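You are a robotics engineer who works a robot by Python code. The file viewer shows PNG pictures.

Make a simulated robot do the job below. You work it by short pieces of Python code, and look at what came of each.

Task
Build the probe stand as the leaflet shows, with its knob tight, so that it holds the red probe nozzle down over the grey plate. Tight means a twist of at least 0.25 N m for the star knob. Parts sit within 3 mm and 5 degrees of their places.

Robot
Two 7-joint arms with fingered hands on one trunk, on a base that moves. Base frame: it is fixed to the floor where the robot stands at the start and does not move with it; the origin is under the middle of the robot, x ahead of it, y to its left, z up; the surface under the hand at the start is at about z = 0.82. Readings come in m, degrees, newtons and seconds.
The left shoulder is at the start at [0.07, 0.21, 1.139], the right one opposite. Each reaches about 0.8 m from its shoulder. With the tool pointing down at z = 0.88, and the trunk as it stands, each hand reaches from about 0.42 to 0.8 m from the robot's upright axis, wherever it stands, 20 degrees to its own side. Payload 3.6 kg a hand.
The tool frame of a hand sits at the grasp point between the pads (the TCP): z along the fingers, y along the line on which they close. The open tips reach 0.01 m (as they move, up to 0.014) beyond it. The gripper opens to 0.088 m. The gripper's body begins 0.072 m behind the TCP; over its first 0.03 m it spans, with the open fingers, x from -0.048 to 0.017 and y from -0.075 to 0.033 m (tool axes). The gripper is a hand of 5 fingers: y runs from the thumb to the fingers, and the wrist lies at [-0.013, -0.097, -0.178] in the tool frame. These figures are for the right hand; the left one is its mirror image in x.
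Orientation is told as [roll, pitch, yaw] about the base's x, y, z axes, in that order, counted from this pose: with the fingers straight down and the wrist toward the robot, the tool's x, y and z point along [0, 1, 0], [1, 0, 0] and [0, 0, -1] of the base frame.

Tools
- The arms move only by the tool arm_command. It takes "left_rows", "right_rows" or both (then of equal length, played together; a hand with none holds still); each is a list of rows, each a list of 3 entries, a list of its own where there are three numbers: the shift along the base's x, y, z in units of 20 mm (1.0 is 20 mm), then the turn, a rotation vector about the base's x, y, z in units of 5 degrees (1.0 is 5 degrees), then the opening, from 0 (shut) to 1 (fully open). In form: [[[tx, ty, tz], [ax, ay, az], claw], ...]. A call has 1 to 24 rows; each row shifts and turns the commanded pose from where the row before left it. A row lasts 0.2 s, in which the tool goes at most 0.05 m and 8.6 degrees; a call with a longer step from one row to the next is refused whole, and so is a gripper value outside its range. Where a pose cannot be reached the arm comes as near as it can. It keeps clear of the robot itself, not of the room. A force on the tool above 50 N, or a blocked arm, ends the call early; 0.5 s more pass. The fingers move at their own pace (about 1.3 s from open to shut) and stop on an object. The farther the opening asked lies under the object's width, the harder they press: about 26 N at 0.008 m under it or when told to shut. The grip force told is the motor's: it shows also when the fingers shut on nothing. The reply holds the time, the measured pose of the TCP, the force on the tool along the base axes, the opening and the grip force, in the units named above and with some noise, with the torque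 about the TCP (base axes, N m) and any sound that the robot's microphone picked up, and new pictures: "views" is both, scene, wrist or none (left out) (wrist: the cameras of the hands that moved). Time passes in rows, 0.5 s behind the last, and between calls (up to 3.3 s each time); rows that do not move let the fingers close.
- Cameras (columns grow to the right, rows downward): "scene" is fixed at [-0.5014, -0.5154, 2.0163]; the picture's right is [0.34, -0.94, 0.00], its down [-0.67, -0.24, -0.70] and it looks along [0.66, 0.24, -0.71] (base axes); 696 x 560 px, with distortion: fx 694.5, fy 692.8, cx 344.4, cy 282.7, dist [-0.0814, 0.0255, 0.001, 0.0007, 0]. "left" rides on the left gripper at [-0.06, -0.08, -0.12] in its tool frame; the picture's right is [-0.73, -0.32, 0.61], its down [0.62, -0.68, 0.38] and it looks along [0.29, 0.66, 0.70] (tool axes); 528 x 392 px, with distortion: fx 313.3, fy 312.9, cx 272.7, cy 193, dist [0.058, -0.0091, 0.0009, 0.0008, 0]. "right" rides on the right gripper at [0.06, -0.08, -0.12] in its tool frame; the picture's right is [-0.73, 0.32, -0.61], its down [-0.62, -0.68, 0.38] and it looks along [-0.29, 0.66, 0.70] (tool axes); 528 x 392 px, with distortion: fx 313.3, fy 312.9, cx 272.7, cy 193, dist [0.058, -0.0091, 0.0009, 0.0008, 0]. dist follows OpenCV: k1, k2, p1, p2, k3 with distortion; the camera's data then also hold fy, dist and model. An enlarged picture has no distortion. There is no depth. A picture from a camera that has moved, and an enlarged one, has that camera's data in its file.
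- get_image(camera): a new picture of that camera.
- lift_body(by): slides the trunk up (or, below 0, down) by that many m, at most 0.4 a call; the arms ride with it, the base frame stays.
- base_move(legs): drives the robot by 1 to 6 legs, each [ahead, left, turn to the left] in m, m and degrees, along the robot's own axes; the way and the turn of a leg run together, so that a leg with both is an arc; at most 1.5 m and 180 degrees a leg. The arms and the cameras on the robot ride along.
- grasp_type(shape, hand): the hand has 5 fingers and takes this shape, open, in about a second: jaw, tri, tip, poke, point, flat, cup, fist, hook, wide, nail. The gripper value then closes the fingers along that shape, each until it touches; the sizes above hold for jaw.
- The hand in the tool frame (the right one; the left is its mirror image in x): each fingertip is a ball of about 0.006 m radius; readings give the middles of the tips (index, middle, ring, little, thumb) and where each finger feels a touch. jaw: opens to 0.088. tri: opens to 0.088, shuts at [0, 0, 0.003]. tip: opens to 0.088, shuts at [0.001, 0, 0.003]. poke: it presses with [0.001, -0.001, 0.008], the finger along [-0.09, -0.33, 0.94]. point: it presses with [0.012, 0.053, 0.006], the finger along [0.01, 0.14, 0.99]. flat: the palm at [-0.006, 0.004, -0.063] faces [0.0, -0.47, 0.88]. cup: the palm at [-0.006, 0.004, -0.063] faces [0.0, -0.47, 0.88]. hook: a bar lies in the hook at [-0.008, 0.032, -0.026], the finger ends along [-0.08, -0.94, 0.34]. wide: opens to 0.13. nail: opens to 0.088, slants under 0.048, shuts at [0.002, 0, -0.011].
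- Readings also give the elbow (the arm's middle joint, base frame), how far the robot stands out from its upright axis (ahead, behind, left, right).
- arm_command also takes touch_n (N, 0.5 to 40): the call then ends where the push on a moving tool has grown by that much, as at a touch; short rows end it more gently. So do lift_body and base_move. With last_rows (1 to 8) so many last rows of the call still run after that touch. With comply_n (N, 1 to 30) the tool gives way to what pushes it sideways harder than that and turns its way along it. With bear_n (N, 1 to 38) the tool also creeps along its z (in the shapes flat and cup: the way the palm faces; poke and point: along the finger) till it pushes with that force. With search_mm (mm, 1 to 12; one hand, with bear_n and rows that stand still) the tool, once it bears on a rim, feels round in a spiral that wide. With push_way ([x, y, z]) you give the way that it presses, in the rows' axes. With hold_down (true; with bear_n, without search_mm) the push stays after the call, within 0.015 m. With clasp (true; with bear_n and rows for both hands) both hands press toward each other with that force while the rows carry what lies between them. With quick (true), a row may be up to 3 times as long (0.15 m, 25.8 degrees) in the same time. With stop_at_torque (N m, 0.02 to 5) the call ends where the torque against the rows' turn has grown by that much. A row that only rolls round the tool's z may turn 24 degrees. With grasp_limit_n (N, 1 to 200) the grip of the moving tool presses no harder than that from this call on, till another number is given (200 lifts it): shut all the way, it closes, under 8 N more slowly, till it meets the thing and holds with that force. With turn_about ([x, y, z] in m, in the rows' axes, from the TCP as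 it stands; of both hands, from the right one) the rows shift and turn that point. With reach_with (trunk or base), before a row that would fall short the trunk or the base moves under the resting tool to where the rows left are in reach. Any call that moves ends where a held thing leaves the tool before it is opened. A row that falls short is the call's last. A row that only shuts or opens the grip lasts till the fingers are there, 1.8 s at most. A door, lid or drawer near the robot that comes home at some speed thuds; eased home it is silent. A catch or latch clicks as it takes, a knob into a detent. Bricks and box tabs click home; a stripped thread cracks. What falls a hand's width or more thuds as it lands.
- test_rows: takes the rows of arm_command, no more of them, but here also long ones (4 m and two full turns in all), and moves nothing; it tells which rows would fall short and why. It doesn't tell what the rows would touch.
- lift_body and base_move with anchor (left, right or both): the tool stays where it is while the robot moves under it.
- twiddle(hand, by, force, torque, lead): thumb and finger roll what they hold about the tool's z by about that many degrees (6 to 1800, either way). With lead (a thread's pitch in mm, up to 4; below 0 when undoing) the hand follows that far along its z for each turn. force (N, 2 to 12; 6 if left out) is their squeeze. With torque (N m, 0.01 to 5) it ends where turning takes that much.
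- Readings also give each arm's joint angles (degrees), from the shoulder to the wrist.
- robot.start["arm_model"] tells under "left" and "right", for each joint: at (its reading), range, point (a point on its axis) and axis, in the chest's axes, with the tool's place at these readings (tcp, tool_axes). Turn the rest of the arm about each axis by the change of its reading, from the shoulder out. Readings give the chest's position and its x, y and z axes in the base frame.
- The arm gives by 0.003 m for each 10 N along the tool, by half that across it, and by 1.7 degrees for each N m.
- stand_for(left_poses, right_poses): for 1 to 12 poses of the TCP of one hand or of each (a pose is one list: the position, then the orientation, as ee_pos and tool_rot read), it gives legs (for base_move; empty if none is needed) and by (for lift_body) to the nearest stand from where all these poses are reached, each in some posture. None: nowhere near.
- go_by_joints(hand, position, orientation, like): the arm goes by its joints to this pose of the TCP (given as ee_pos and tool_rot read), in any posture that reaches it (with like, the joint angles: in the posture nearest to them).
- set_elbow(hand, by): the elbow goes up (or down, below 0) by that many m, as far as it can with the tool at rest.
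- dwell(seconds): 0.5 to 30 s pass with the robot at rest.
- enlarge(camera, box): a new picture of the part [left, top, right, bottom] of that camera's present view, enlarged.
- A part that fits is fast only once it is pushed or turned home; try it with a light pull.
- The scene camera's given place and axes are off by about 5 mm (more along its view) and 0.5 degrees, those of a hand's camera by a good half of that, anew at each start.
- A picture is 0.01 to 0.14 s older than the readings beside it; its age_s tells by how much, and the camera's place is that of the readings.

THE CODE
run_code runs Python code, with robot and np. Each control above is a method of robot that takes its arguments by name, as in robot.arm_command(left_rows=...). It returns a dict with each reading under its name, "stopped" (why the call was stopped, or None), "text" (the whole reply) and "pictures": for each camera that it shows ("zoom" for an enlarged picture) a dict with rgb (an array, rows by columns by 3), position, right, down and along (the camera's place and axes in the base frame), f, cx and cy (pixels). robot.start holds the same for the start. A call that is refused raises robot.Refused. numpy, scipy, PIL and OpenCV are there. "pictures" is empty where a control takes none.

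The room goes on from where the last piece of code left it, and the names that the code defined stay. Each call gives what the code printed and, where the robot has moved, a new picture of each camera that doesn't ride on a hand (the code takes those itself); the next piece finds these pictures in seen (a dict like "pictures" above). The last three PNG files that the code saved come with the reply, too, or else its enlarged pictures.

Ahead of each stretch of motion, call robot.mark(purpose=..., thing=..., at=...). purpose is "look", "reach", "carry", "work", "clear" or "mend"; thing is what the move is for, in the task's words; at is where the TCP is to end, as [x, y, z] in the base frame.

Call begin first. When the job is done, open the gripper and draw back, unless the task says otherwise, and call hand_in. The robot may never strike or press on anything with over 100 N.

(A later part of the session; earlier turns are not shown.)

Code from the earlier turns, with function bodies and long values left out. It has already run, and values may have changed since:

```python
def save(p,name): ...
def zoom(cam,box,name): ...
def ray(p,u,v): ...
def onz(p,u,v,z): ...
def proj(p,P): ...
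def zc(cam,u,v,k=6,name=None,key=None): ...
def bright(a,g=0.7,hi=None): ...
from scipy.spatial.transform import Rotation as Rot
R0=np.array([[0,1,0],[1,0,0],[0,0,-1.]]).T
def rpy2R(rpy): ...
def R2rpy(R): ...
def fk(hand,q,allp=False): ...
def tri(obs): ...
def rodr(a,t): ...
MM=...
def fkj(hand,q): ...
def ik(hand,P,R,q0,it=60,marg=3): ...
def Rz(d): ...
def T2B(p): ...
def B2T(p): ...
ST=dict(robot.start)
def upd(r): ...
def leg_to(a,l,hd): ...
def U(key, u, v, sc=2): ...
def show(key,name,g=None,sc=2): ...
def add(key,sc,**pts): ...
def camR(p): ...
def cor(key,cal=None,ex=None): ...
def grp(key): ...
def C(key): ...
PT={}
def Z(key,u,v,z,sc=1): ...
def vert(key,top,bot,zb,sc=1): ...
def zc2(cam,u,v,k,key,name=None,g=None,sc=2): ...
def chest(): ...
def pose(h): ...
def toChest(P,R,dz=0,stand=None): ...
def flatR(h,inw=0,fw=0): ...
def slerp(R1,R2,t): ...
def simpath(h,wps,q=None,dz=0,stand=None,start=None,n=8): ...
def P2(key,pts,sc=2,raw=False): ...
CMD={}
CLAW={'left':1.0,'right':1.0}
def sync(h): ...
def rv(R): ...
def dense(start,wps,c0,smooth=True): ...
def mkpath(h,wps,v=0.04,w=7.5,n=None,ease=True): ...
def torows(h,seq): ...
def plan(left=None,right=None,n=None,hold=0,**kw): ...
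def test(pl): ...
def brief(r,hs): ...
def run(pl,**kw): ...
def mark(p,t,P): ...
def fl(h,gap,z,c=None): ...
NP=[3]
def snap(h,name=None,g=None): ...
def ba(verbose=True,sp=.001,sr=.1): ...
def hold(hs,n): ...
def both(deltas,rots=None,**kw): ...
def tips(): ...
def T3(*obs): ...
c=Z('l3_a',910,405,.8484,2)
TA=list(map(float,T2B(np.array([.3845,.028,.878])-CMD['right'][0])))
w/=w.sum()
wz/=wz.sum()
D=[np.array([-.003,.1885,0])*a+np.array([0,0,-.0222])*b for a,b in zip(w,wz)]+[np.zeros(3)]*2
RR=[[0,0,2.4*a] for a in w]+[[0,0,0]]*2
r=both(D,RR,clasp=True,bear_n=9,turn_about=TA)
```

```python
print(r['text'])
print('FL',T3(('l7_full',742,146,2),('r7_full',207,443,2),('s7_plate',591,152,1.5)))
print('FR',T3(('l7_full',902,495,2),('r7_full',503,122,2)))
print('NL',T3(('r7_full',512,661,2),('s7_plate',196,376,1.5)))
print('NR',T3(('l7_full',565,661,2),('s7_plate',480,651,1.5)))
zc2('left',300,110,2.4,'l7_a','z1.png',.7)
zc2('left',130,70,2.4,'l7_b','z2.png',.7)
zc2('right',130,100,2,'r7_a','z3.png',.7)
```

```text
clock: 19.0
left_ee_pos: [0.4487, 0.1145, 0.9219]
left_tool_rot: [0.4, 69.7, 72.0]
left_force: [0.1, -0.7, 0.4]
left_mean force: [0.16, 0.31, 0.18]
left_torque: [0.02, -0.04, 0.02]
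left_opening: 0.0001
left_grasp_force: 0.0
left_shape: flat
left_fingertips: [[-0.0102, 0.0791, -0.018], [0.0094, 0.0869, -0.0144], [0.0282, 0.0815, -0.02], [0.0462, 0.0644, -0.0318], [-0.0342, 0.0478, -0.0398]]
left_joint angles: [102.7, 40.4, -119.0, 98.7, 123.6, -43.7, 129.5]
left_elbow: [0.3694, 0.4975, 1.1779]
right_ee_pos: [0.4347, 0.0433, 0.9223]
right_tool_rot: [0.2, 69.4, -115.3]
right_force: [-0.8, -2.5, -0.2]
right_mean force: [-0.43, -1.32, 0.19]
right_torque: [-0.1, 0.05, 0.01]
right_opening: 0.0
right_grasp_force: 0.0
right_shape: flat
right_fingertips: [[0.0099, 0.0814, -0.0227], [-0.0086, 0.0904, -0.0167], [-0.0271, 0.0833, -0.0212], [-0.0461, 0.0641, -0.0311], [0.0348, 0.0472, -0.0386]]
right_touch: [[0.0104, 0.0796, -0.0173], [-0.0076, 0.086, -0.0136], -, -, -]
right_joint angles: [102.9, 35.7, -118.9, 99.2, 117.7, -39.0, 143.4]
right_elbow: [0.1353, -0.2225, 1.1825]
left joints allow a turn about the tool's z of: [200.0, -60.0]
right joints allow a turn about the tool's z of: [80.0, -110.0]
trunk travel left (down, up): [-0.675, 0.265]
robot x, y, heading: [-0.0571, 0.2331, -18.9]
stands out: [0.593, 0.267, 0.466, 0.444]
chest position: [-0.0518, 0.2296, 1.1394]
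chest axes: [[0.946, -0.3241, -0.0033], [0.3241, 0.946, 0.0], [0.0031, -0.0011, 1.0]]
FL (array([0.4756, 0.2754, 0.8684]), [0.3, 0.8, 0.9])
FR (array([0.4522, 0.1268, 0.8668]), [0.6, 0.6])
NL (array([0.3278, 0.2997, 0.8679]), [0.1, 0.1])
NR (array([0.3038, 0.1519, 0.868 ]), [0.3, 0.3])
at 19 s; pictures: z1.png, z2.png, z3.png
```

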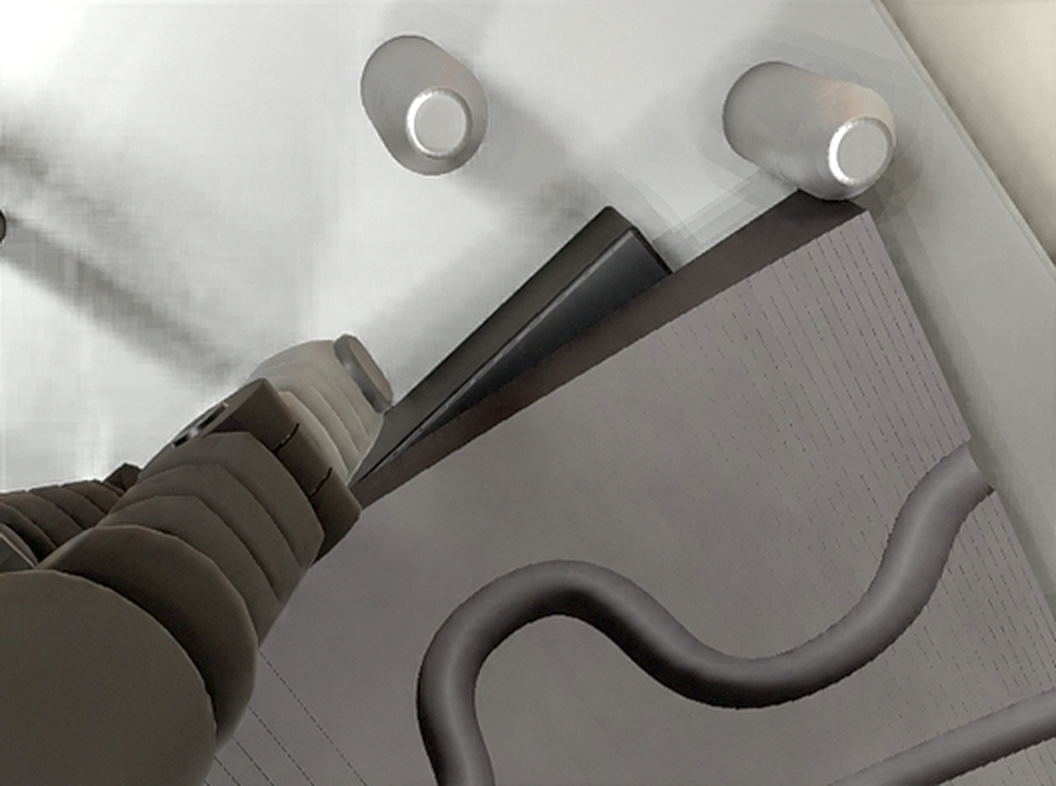

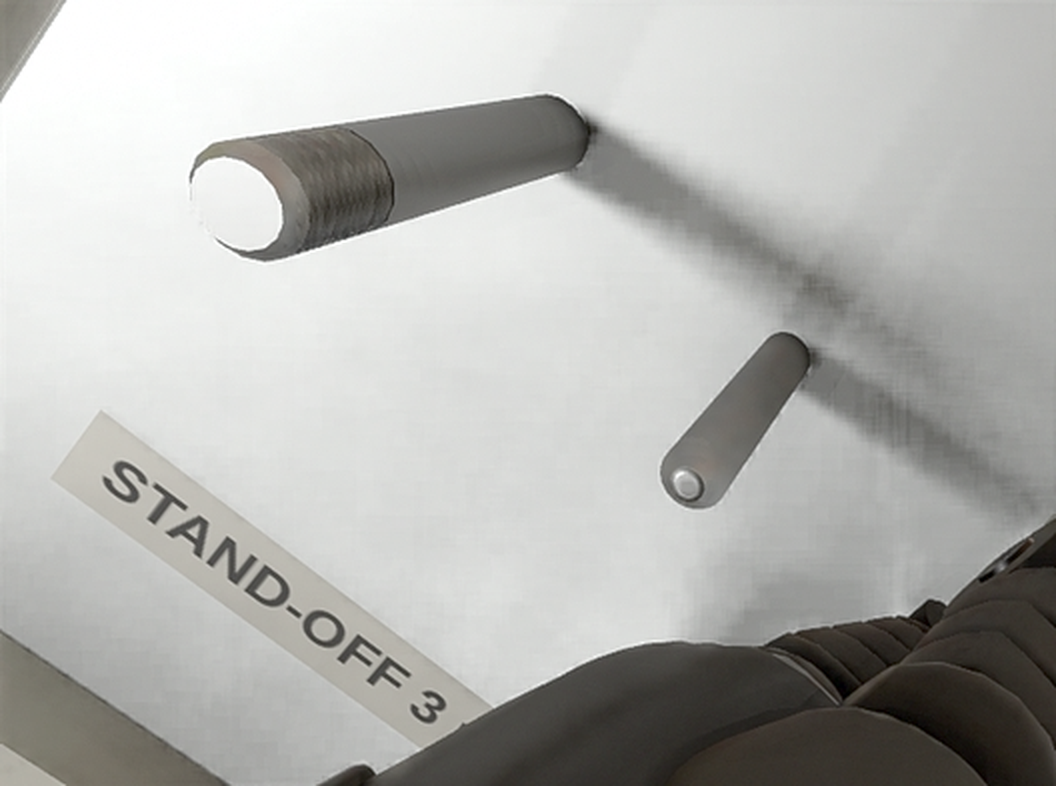

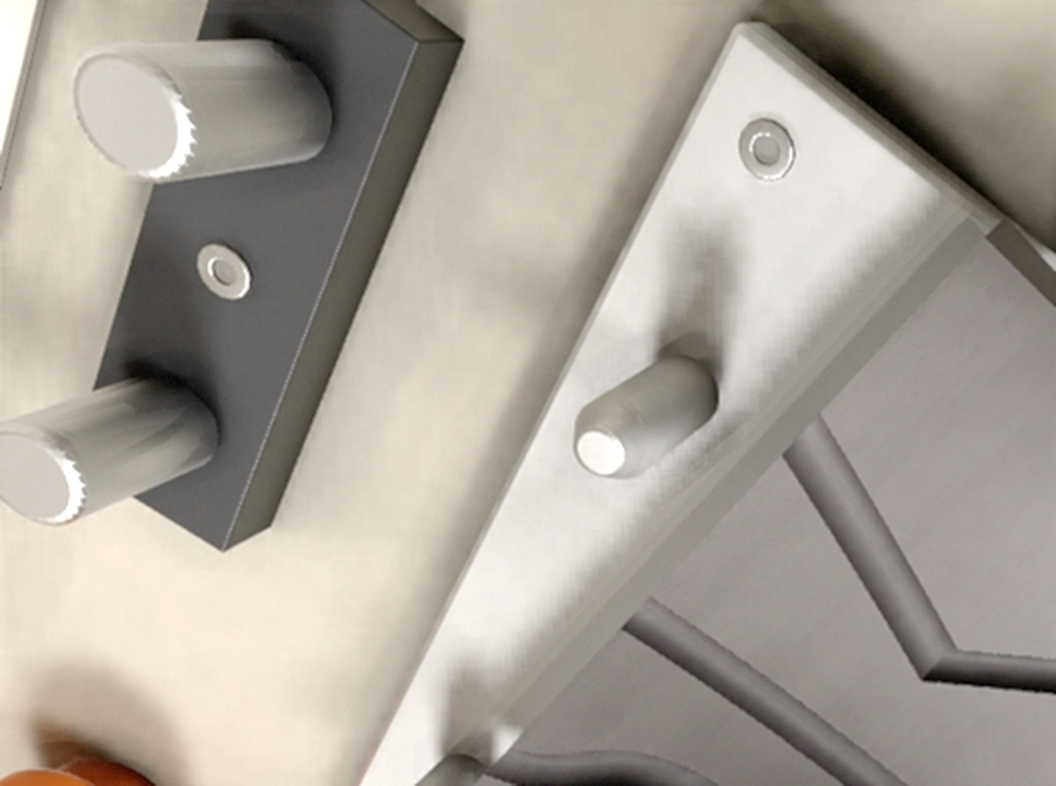

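```python
add('l7_a',2,pL2=(439,122),pB1=(862,151)); add('l7_b',2,stud=(236,203),post=(686,483))
add('r7_a',2,pinB=(128,116),hs=(224,271),sFR=(767,149),pB2=(601,451),hNR=(416,41),hNL=(223,550))
def rel(h,ds):
    p,R=CMD[h]; out=[]
    for d in ds: p=p+np.array(d); out.append((p,R,CLAW[h]))
    return out
pl={'left':rel('left',[[0,-.003,0]]*2+[[-.004,-.0008,0]]*6+[[0,0,0]]*2),'right':rel('right',[[0,0,0]]*2+[[-.0003,.0005,0]]*6+[[0,0,0]]*2)}
mark('mend','grey plate',pl['left'][-1][0])
r=run(pl); tips()
zc2('scene',240,295,5,'s8_plate','z1.png',0.6,1.5)
NP[0]=8; snap('right','z3.png',.7); snap('left','z2.png',.7)
```

```text
t 21.6 stopped: None
   | left_mean force: [0.81, 5.49, -0.26]
   | left_touch: [-, [0.0089, 0.0865, -0.0168], [0.028, 0.0819, -0.0187], -, -]
   | right_mean force: [-0.86, -5.07, -0.26]
   | right_touch: [[0.0093, 0.0785, -0.015], [-0.008, 0.0849, -0.0139], [-0.0274, 0.0823, -0.0176], -, -]
   | left joints allow a turn about the tool's z of: [30.0, -70.0]
   | right joints allow a turn about the tool's z of: [80.0, -110.0]
 left P [0.3649 0.2439 0.9231] dP [1.9 0.3 1.2] dR [ 0.6  0.1 -0.2] F [-0.5  6.   0.3] M [ 0.35  0.07 -0.09] op 0.081 gf 0.1 q [105, 41, -121, 105, 120, -41, 135]
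 right P [0.3947 0.1848 0.9236] dP [-0.5 -0.7  1.3] dR [-0.2 -0.2  0.2] F [ 0.5 -4.8 -0.5] M [-0.3  -0.09  0.16] op 0.0807 gf 0.0 q [103, 35, -119, 100, 117, -39, 144]
left tips [[0.3752, 0.2969, 0.8558], [0.3556, 0.293, 0.8444], [0.3368, 0.2938, 0.8528], [0.3181, 0.2962, 0.8745], [0.3985, 0.2984, 0.8925]]
right tips [[0.399, 0.1386, 0.8561], [0.3813, 0.1382, 0.845], [0.3632, 0.1378, 0.8534], [0.3434, 0.1382, 0.8745], [0.4236, 0.1284, 0.8934]]
at 22 s; pictures: scene, z1.png, z3.png, z2.png
```

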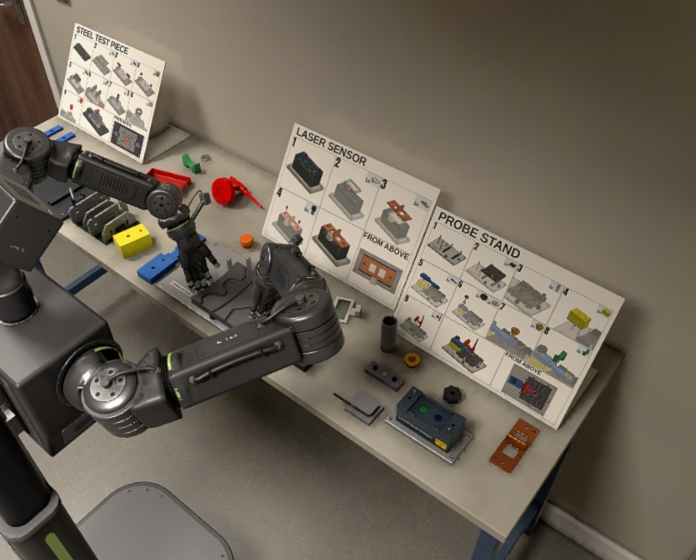

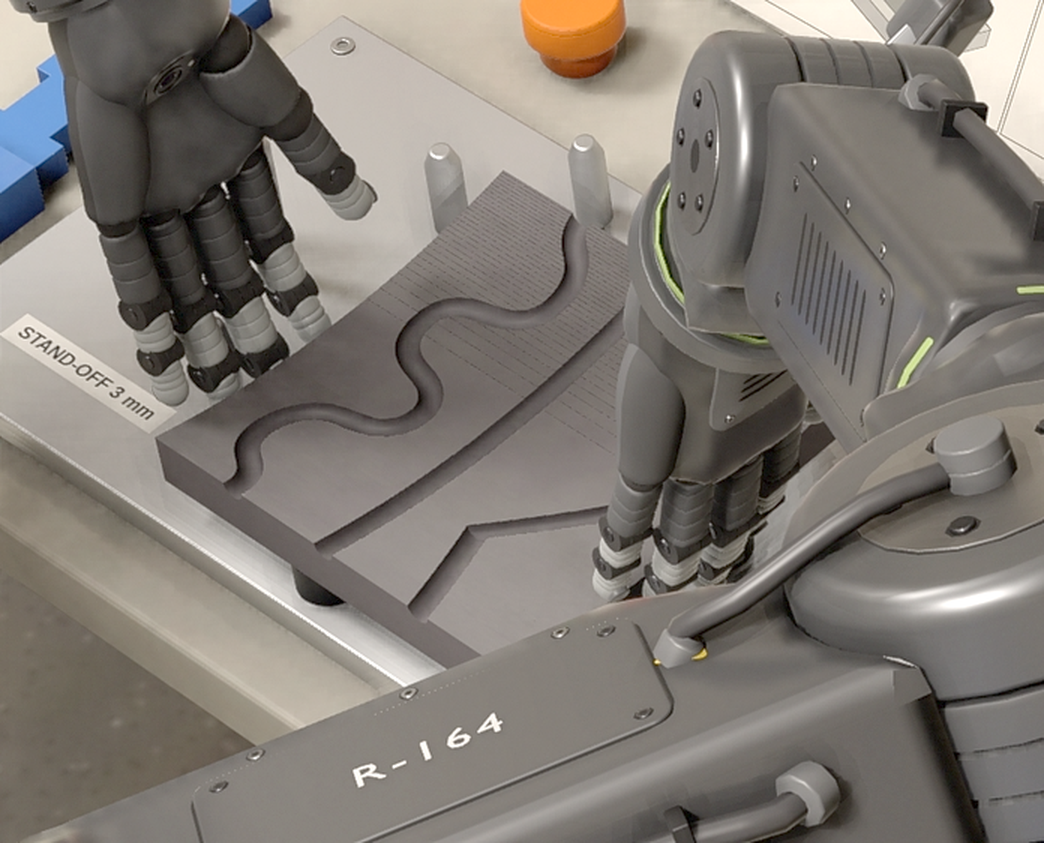

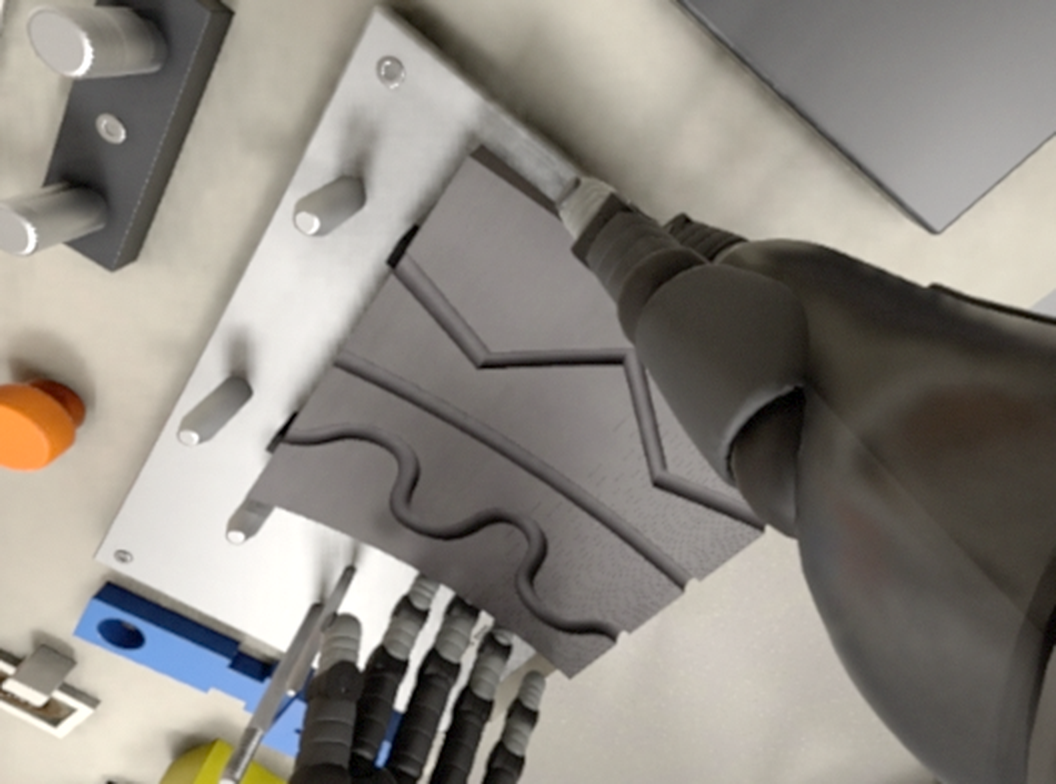

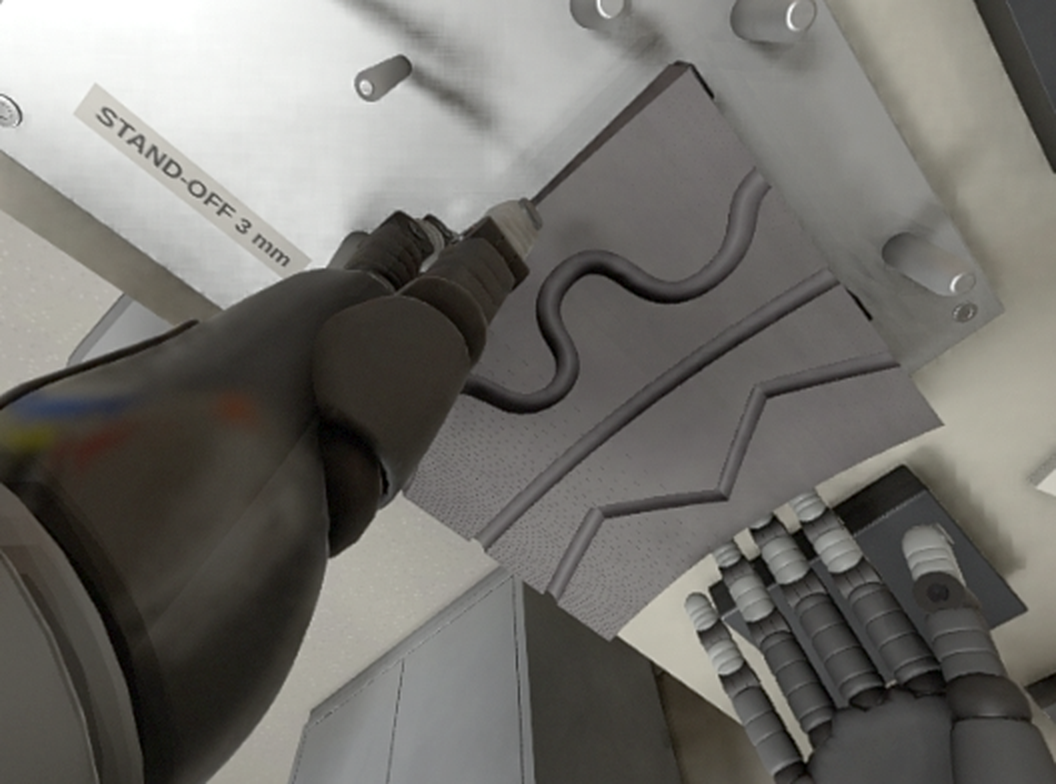

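```python
print('FL',T3(('l8_full',692,64,2),('s8_plate',504,171,1.5)))
print('FR',T3(('l8_full',944,425,2),('r8_full',471,154,2)))
print('NL',T3(('r8_full',570,678,2),('s8_plate',156,440,1.5)))
def TR(yaw,pitch=0,roll=0):
    # pitch about tool x (fingers swing away from the wrist side), roll about the closing line
    return Rz(yaw)@Rot.from_euler('y',-pitch,degrees=True).as_matrix()@Rot.from_euler('x',roll,degrees=True).as_matrix()@R0
def margin(h,q): return np.minimum(q-MM[h]['rg'][:,0],MM[h]['rg'][:,1]-q).min()
for stand in [(-.13,.2,0),(-.13,.25,15)]:
  for dz in (0,.1):
    print('stand',stand,dz)
    simpath('left',[([.40,.45,1.02],TR(20)),([.355,.567,.95],TR(75)),([.355,.567,.853],TR(75)),([.396,.36,.96],TR(0)),([.396,.36,.865],TR(0)),([.35,.459,.93],TR(91)),([.35,.459,.835],TR(91)),([.396,.35,.94],TR(0))],stand=stand,dz=dz)
```

```text
FL (array([0.4541, 0.2918, 0.8659]), [0.9, 0.9])
FR (array([0.4537, 0.1401, 0.8662]), [0.2, 0.2])
NL (array([0.3025, 0.2905, 0.8665]), [0.0, 0.0])
stand (-0.13, 0.2, 0) 0
left [0.4  0.45 1.02] err 0.0 0.0 [ 134.   50. -134.  115.   73.  -65.   86.]
left [0.355 0.567 0.95 ] err 16.8 16.8 [ 130.   51. -146.  110.   75.  -80.  127.]
left [0.355 0.567 0.853] err 12.5 0.0 [ 115.   49. -146.  108.   66.  -76.  138.]
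left [0.396 0.36  0.96 ] err 0.1 0.1 [ 127.   39. -137.  118.   64.  -50.   88.]
left [0.396 0.36  0.865] err 0.0 0.0 [ 113.   36. -138.  114.   46.  -48.  101.]
left [0.35  0.459 0.93 ] err 7.0 7.0 [ 126.   27. -146.  108.   97.  -80.  154.]
left [0.35  0.459 0.835] err 3.6 0.0 [ 112.   25. -146.  102.   89.  -76.  161.]
left [0.396 0.35  0.94 ] err 0.1 0.0 [ 131.   30. -146.  117.   61.  -42.   99.]
stand (-0.13, 0.2, 0) 0.1
left [0.4  0.45 1.02] err 0.1 0.1 [ 127.   44. -146.  116.   58.  -54.  103.]
left [0.355 0.567 0.95 ] err 0.0 0.0 [ 115.   49. -146.  108.   66.  -76.  138.]
left [0.355 0.567 0.853] err 0.0 0.0 [  99.   43. -146.   98.   59.  -68.  146.]
left [0.396 0.36  0.96 ] err 0.1 0.1 [ 116.   32. -144.  114.   45.  -44.  107.]
left [0.396 0.36  0.865] err 0.0 0.0 [  99.   30. -143.  105.   30.  -45.  115.]
left [0.35  0.459 0.93 ] err 0.0 0.0 [ 108.   28. -142.  102.   85.  -80.  161.]
left [0.35  0.459 0.835] err 0.0 0.0 [  94.   23. -144.   91.   80.  -73.  164.]
left [0.396 0.35  0.94 ] err 0.2 0.2 [ 114.   28. -146.  112.   41.  -44.  113.]
stand (-0.13, 0.25, 15) 0
left [0.4  0.45 1.02] err 0.2 0.1 [ 127.   20. -126.  101.   82.  -57.   88.]
left [0.355 0.567 0.95 ] err 0.0 0.0 [ 122.   20. -137.   99.   87.  -76.  130.]
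left [0.355 0.567 0.853] err 0.0 0.0 [ 111.   16. -141.   95.   79.  -70.  138.]
left [0.396 0.36  0.96 ] err 0.2 0.2 [ 121.   10. -128.  101.   74.  -44.   87.]
left [0.396 0.36  0.865] err 0.0 0.0 [ 110.    6. -133.   98.   58.  -43.   99.]
left [0.35  0.459 0.93 ] err 0.1 0.1 [ 121.   -1. -138.   89.  108.  -80.  147.]
left [0.35  0.459 0.835] err 0.2 0.0 [ 109.   -5. -143.   84.  103.  -74.  152.]
left [0.396 0.35  0.94 ] err 0.2 0.0 [ 125.    2. -136.  100.   75.  -36.   94.]
stand (-0.13, 0.25, 15) 0.1
left [0.4  0.45 1.02] err 0.1 0.1 [ 121.   13. -138.  101.   70.  -47.  104.]
left [0.355 0.567 0.95 ] err 0.0 0.0 [ 112.   14. -144.   95.   81.  -68.  139.]
left [0.355 0.567 0.853] err 0.0 0.0 [  97.   11. -146.   85.   74.  -63.  144.]
left [0.396 0.36  0.96 ] err 0.2 0.2 [ 114.    1. -140.   98.   58.  -36.  106.]
left [0.396 0.36  0.865] err 0.0 0.0 [  99.   -1. -142.   88.   44.  -37.  113.]
left [0.35  0.459 0.93 ] err 0.0 0.0 [ 104.   -1. -136.   83.   95.  -80.  154.]
left [0.35  0.459 0.835] err 0.0 0.0 [  90.   -5. -141.   71.   90.  -75.  155.]
left [0.396 0.35  0.94 ] err 0.2 0.2 [ 112.   -3. -142.   95.   56.  -35.  111.]
at 22 s; pictures: none, as the robot has not moved
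```

```python
for h in ('left','right'): sync(h)
def cat(*pls):
    return {h:sum([p[h] for p in pls],[]) for h in pls[0]}
def chain(*specs):
    sv=dict(CMD); sc=dict(CLAW); out=[]
    for s in specs:
        p=plan(**s) if 'fn' not in s else s['fn'](); out.append(p)
        for h in p: CMD[h]=p[h][-1][:2]; CLAW[h]=p[h][-1][2]
    CMD.update(sv); CLAW.update(sc); return cat(*out)
L0,Rr0=CMD['left'][0],CMD['right'][0]
pl=chain(dict(fn=lambda:{'left':rel('left',[[0,.004,0],[0,.003,.002],[0,.001,.012],[0,0,.03]]),'right':rel('right',[[0,-.005,0],[0,-.004,.002],[0,-.002,.012],[0,-.002,.025]])}),
  dict(left=[(L0+[0,.02,.11],slerp(CMD['left'][1],TR(45),.12)),([.37,.46,1.01],TR(45))],right=[(Rr0+[-.01,-.02,.075],slerp(CMD['right'][1],TR(-45),.3)),([.3165,.1486,.93],TR(-45))],ease=False))
print(len(pl['left'])); test(pl)
```

```text
16
16 rows: every row is in reach
left fingertips at the last pose, as now bent (base frame): [[0.576, 0.339, 1.033], [0.575, 0.361, 1.025], [0.561, 0.375, 1.029], [0.536, 0.383, 1.04], [0.556, 0.303, 1.048]]
right fingertips at the last pose, as now bent (base frame): [[0.391, -0.031, 0.947], [0.378, -0.048, 0.945], [0.359, -0.05, 0.95], [0.334, -0.041, 0.959], [0.399, 0.008, 0.968]]
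at 22 s; pictures: scene
```

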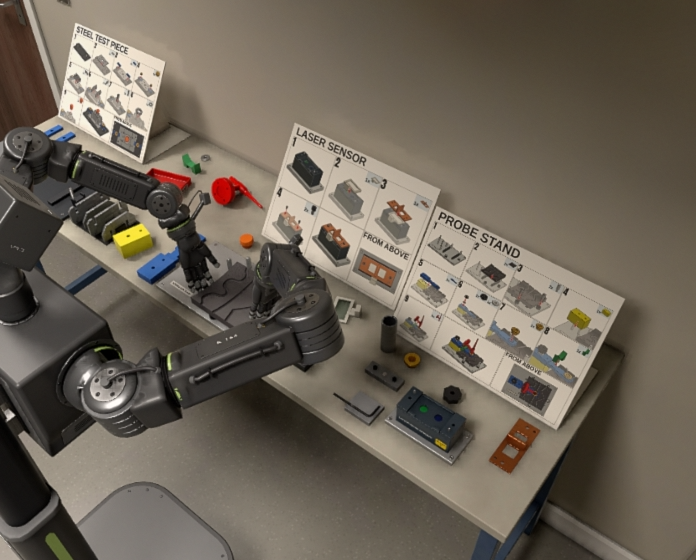

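```python
def clear_posts(h,seq,ft=None):
    ft=np.array(ST[h+'_fingertips']) if ft is None else ft; out=[]
    for P,R,c in seq:
        t=P+ft@R.T; d=[]
        for n in ('stud','post'):
            s=B2T(PT[n]); d.append(np.min(np.hypot(np.linalg.norm(t[:,:2]-s[:2],axis=1),np.maximum(t[:,2]-s[2],0))))
        out.append((round(min(d),3),round(t[:,2].min(),3)))
    return np.array(out).T
cl=clear_posts('left',pl['left']); print(cl); print(clear_posts('right',pl['right'])[1])
assert cl[0].min()>.025
mark('clear','grey plate',pl['right'][-1][0])
r=run(pl)
r=upd(robot.grasp_type(shape='tri',hand='right')); print(ST['right_fingertips'],ST['right_opening'])
NP[0]=9; snap('right','z3.png',.7); snap('left','z2.png',.7)
```

```text
[[0.036 0.033 0.034 0.04  0.062 0.074 0.067 0.066 0.072 0.083 0.098 0.116 0.135 0.153 0.161 0.17 ]
 [0.844 0.846 0.858 0.888 0.939 0.963 0.969 0.976 0.984 0.992 1.    1.007 1.014 1.02  1.025 1.028]]
[0.845 0.847 0.859 0.884 0.903 0.921 0.935 0.944 0.951 0.957 0.962 0.964 0.965 0.963 0.957 0.947]
t 26.0 stopped: None
   | left joints allow a turn about the tool's z of: [160.0, -30.0]
   | right joints allow a turn about the tool's z of: [70.0, -90.0]
 left P [0.3696 0.4591 1.0084] dP [-0.4 -0.9 -1.6] dR [-0.8  0.1 -0.3] F [0.3 0.  0.2] M [-0.02  0.02  0.01] op 0.0 gf 0.1 q [138, 44, -139, 120, 78, -76, 113]
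 right P [0.3158 0.1488 0.9287] dP [-0.7  0.2 -1.3] dR [ 0.8  0.3 -0.2] F [ 0.2  1.1 -0.4] M [-0.01 -0.01  0.01] op 0.0807 gf 0.0 q [126, 4, -131, 116, 88, -74, 148]
[[0.0088, 0.0514, 0.0021], [-0.0089, 0.0536, 0.0025], [-0.0205, -0.0071, -0.0428], [-0.0321, -0.0072, -0.0467], [0.01, -0.0442, 0.0029]] 0.0845
at 27 s; pictures: scene, z3.png, z2.png
```

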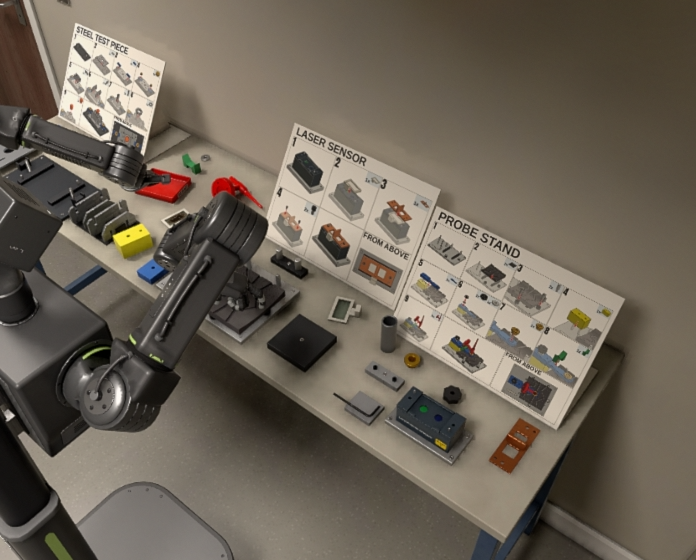

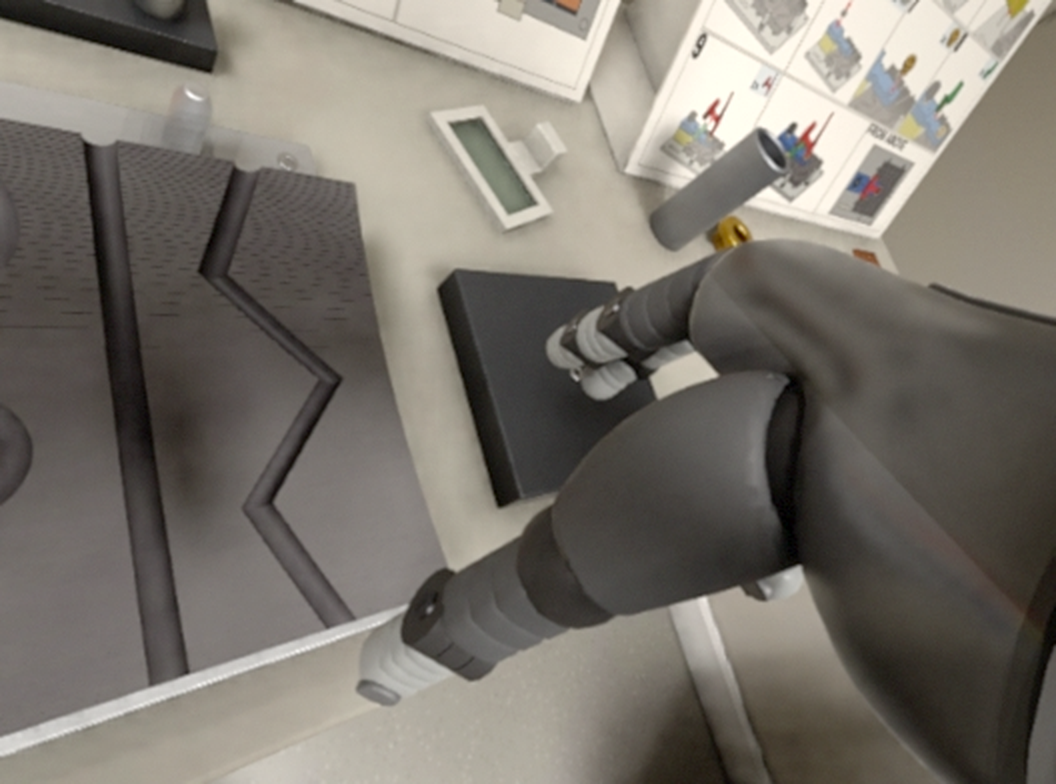

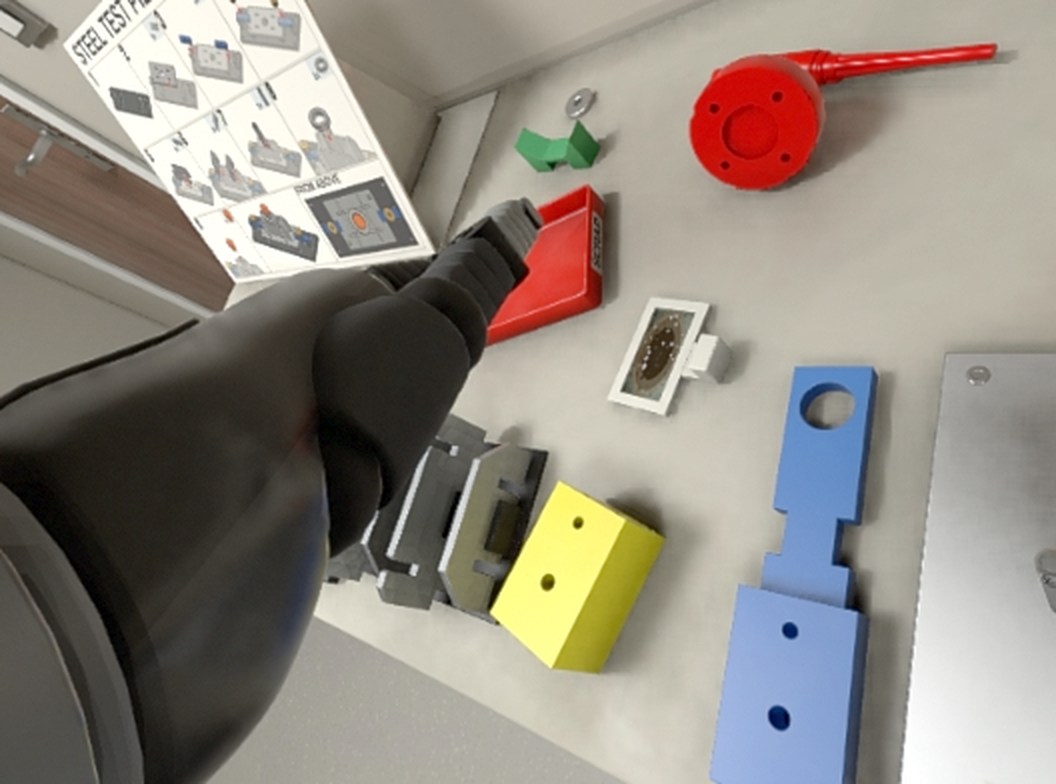

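```python
print(Z('r9_full',354,183,.867,2))
zc2('left',290,288,3.2,'l9_block','z1.png')
zc2('left',400,290,1.8,'l9_arm','z2.png')
zc2('left',420,62,3,'l9_probe','z3.png')
zc2('left',282,66,6,'l9_saddle')
```

```text
[0.4553 0.1367 0.867 ]
at 27 s; pictures: z1.png, z2.png, z3.png
```

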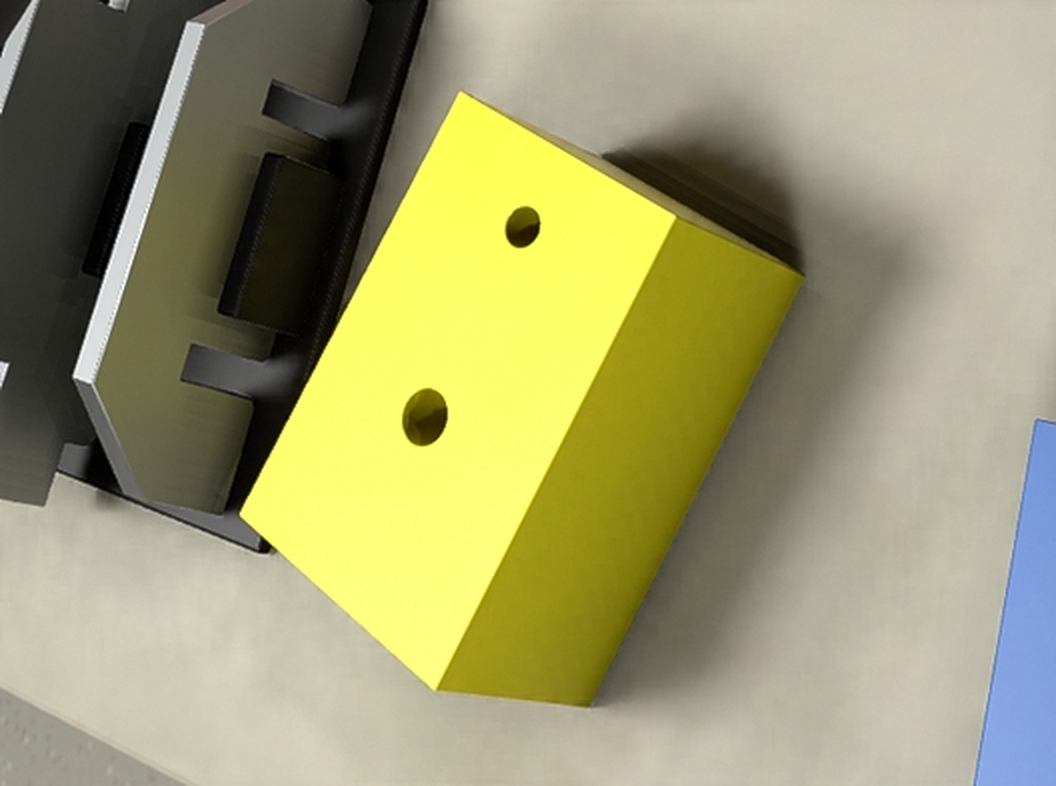

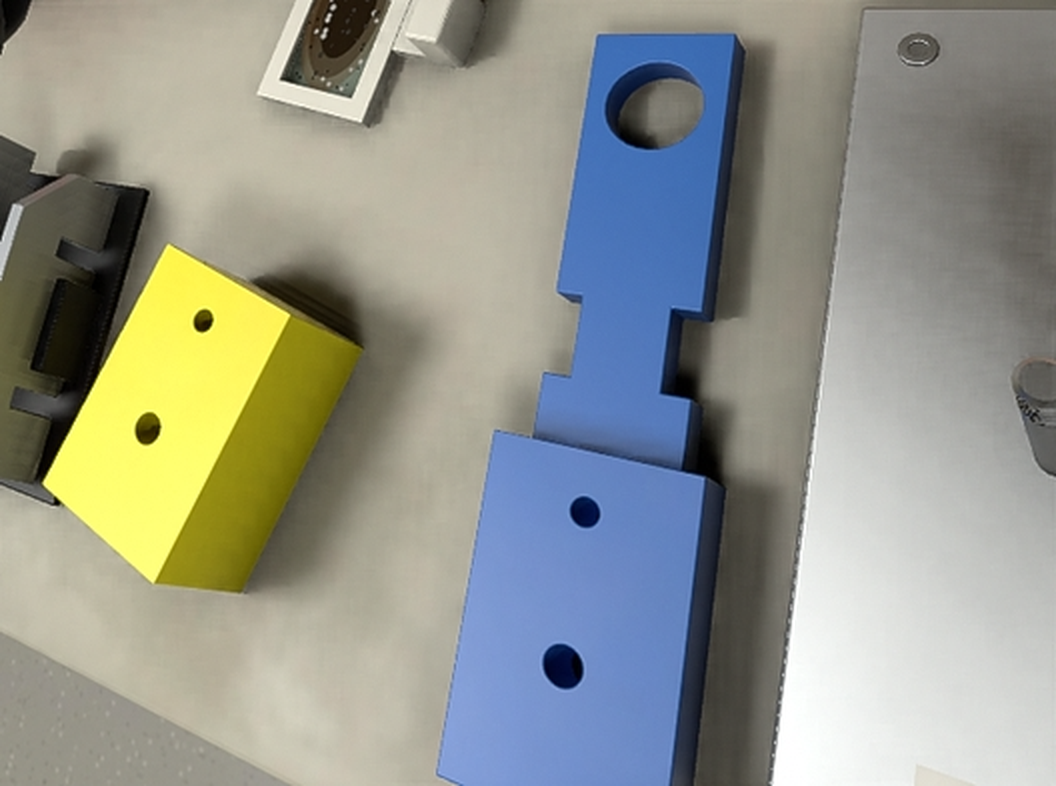

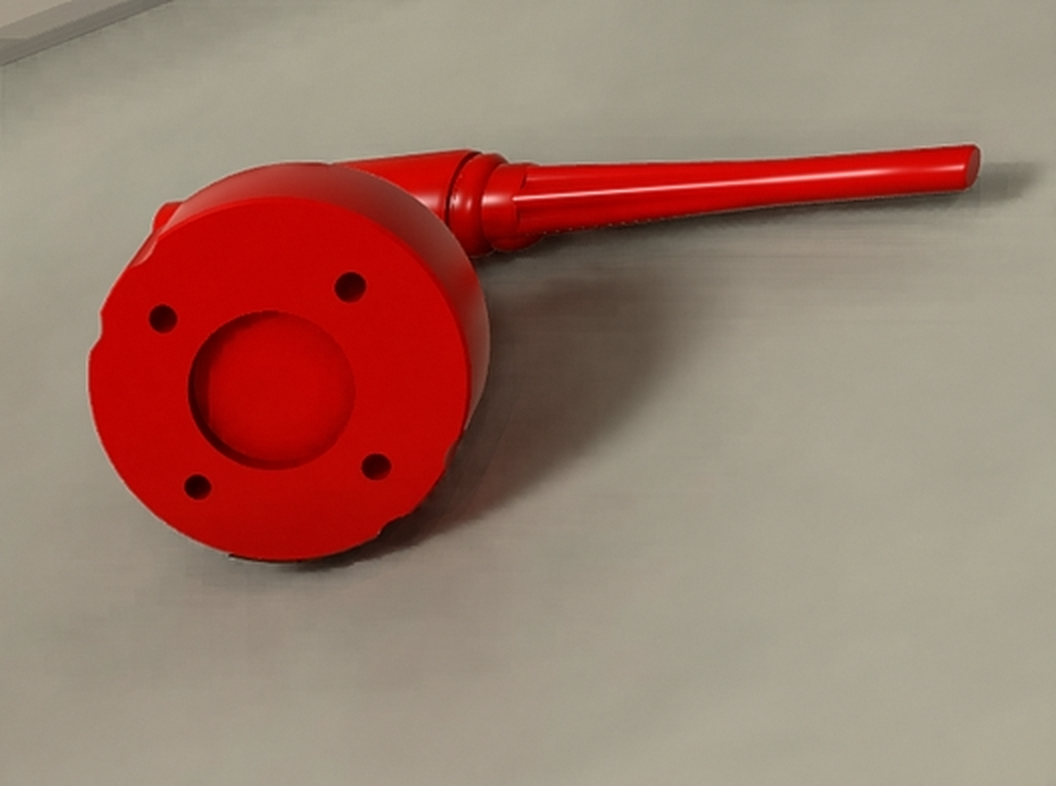

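```python
pl=plan(right=[([.3085,.146,.885],None,.68),([.3085,.146,.857],None,.68)],v=.018)
mark('work','grey plate',[.3344,.1717,.857])
r=run(pl)
pl=plan(right=[([.3395,.1768,.857],None,.68)],n=10,ease=False)
r=run(pl,touch_n=5); tips(); print(ST['right_fingertips'])
NP[0]=10; snap('right','z3.png',.7); zc2('scene',240,295,5,'s10_plate','z1.png',0.6,1.5)
```

```text
t 29.5 stopped: None
   | right joints allow a turn about the tool's z of: [60.0, -100.0]
 right P [0.3091 0.1453 0.8547] dP [ 0.6 -0.7 -2.3] dR [ 0.8  0.4 -0.2] F [ 0.1  1.1 -0.5] M [ 0.   -0.04  0.02] op 0.0612 gf 0.1 q [117, -1, -137, 115, 80, -70, 157]
t 31.9 stopped: None
   | right_touch: [[0.0095, 0.0337, 0.0029], -, -, -, -]
   | right joints allow a turn about the tool's z of: [60.0, -100.0]
 right P [0.339  0.1759 0.8565] dP [-0.5 -0.9 -0.5] dR [ 0.8  0.5 -0.3] F [ 0.3 -1.1 -0.6] M [-0.03 -0.   -0.07] op 0.0617 gf 0.0 q [112, -1, -132, 104, 81, -75, 149]
left tips [[0.4321, 0.5065, 1.0248], [0.4257, 0.5262, 1.0205], [0.4093, 0.5361, 1.0266], [0.3833, 0.5373, 1.039], [0.428, 0.4685, 1.0478]]
right tips [[0.3708, 0.1543, 0.8528], [0.3595, 0.1454, 0.8531], [0.3204, 0.1645, 0.903], [0.3137, 0.16, 0.9081], [0.3142, 0.2011, 0.8541]]
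[[0.0074, 0.0378, 0.0031], [-0.0069, 0.0362, 0.0028], [-0.0211, -0.0057, -0.0465], [-0.029, -0.0072, -0.0516], [0.0001, -0.0353, 0.003]]
at 32 s; pictures: scene, z3.png, z1.png
```

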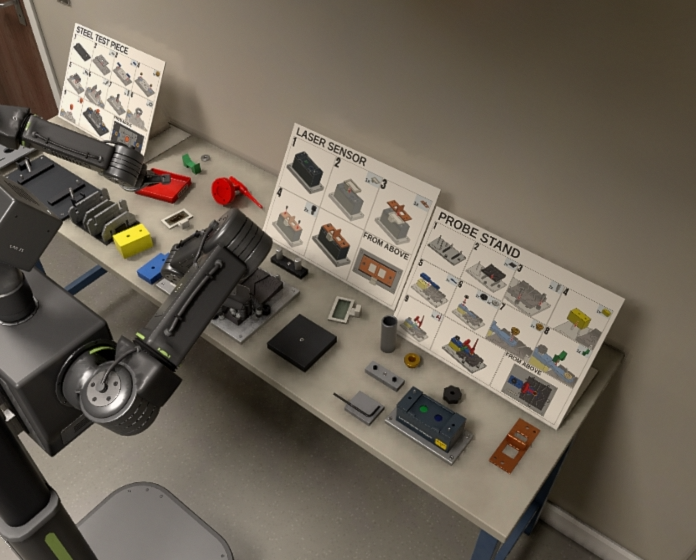

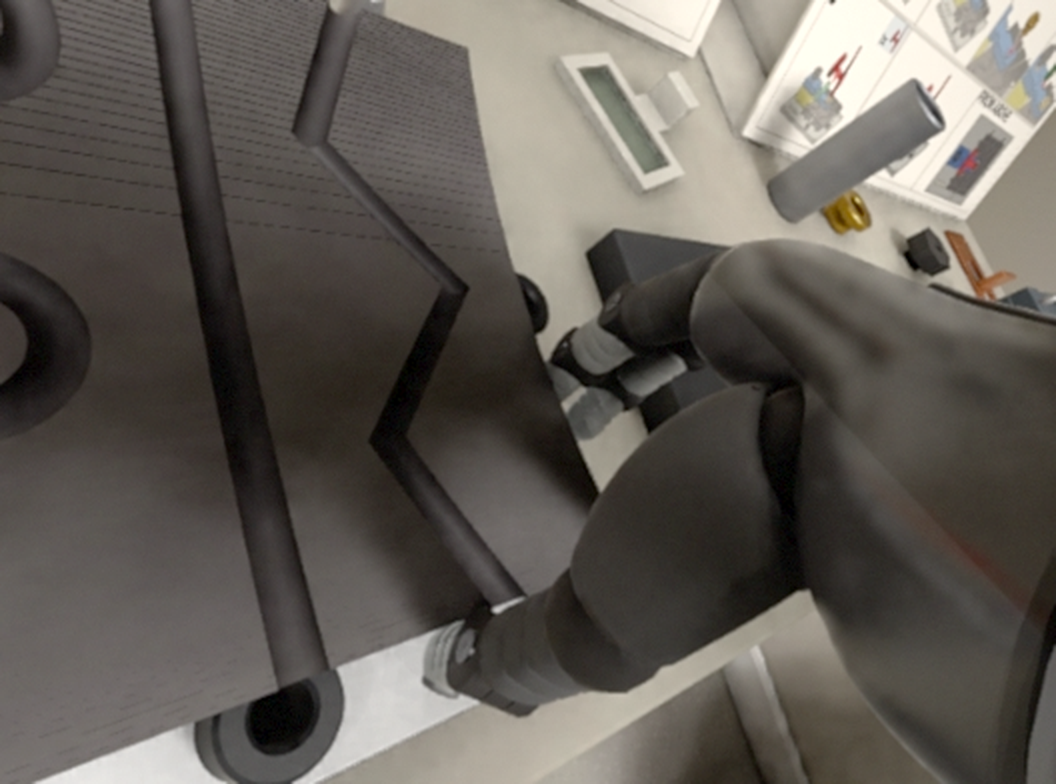

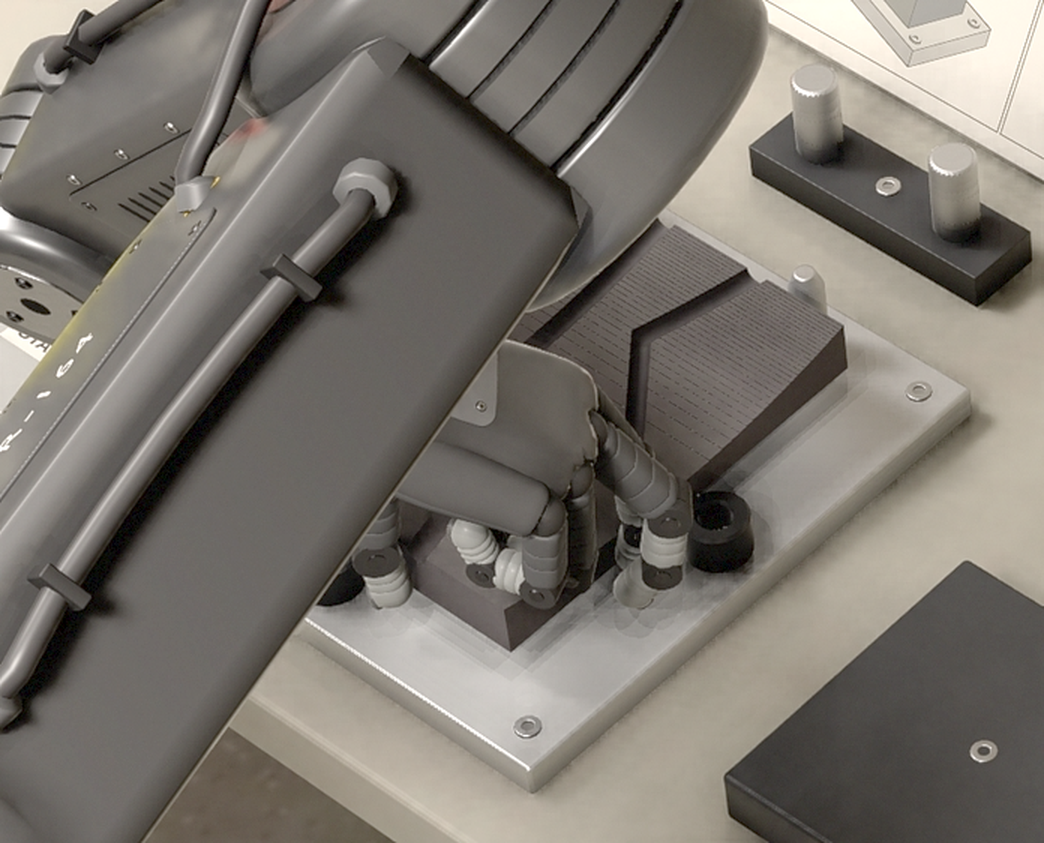

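```python
print('FR',T3(('r10_full',467,47,2),('s10_plate',843,323,1.5)), 'NRb',Z('s10_plate',511,651,.8485,1.5), 'FRb',Z('s10_plate',847,367,.8485,1.5))
pl=plan(right=[(CMD['right'][0]+[.007,.001,0],None,.68)],n=4,ease=False,hold=2)
r=run(pl,touch_n=4); tips(); print(ST['right_fingertips'])
NP[0]=11; snap('right','z3.png',.7); zc2('scene',262,305,8,'s11_plate','z1.png',0.6,1.5)
```

```text
FR (array([0.4687, 0.1588, 0.8694]), [0.2, 0.2]) NRb [0.3198 0.1585 0.8485] FRb [0.4692 0.1594 0.8485]
t 33.7 stopped: None
   | left_mean force: [0.06, -0.13, -0.21]
   | right_mean force: [-4.31, -3.07, 0.24]
   | right_touch: [[0.0078, 0.0331, 0.0031], -, -, -, [0.0019, -0.0315, 0.002]]
   | right joints allow a turn about the tool's z of: [60.0, -100.0]
 right P [0.3441 0.1758 0.856 ] dP [-2.4 -2.  -1. ] dR [ 0.8  0.5 -0.5] F [-5.1 -3.6 -0.1] M [-0.01  0.01 -0.08] op 0.057 gf 6.2 q [111, -1, -132, 103, 81, -75, 148]
left tips [[0.4316, 0.5065, 1.0251], [0.4252, 0.5262, 1.0208], [0.4088, 0.5361, 1.0269], [0.3828, 0.5373, 1.0393], [0.4275, 0.4685, 1.0481]]
right tips [[0.3725, 0.1557, 0.8516], [0.3595, 0.1493, 0.8526], [0.3249, 0.1642, 0.9028], [0.3176, 0.1586, 0.9105], [0.3177, 0.1998, 0.8529]]
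[[0.0062, 0.0343, 0.0039], [-0.0076, 0.0298, 0.0029], [-0.0217, -0.0059, -0.0468], [-0.0308, -0.0072, -0.0545], [-0.002, -0.0356, 0.0037]]
at 34 s; pictures: scene, z3.png, z1.png
```

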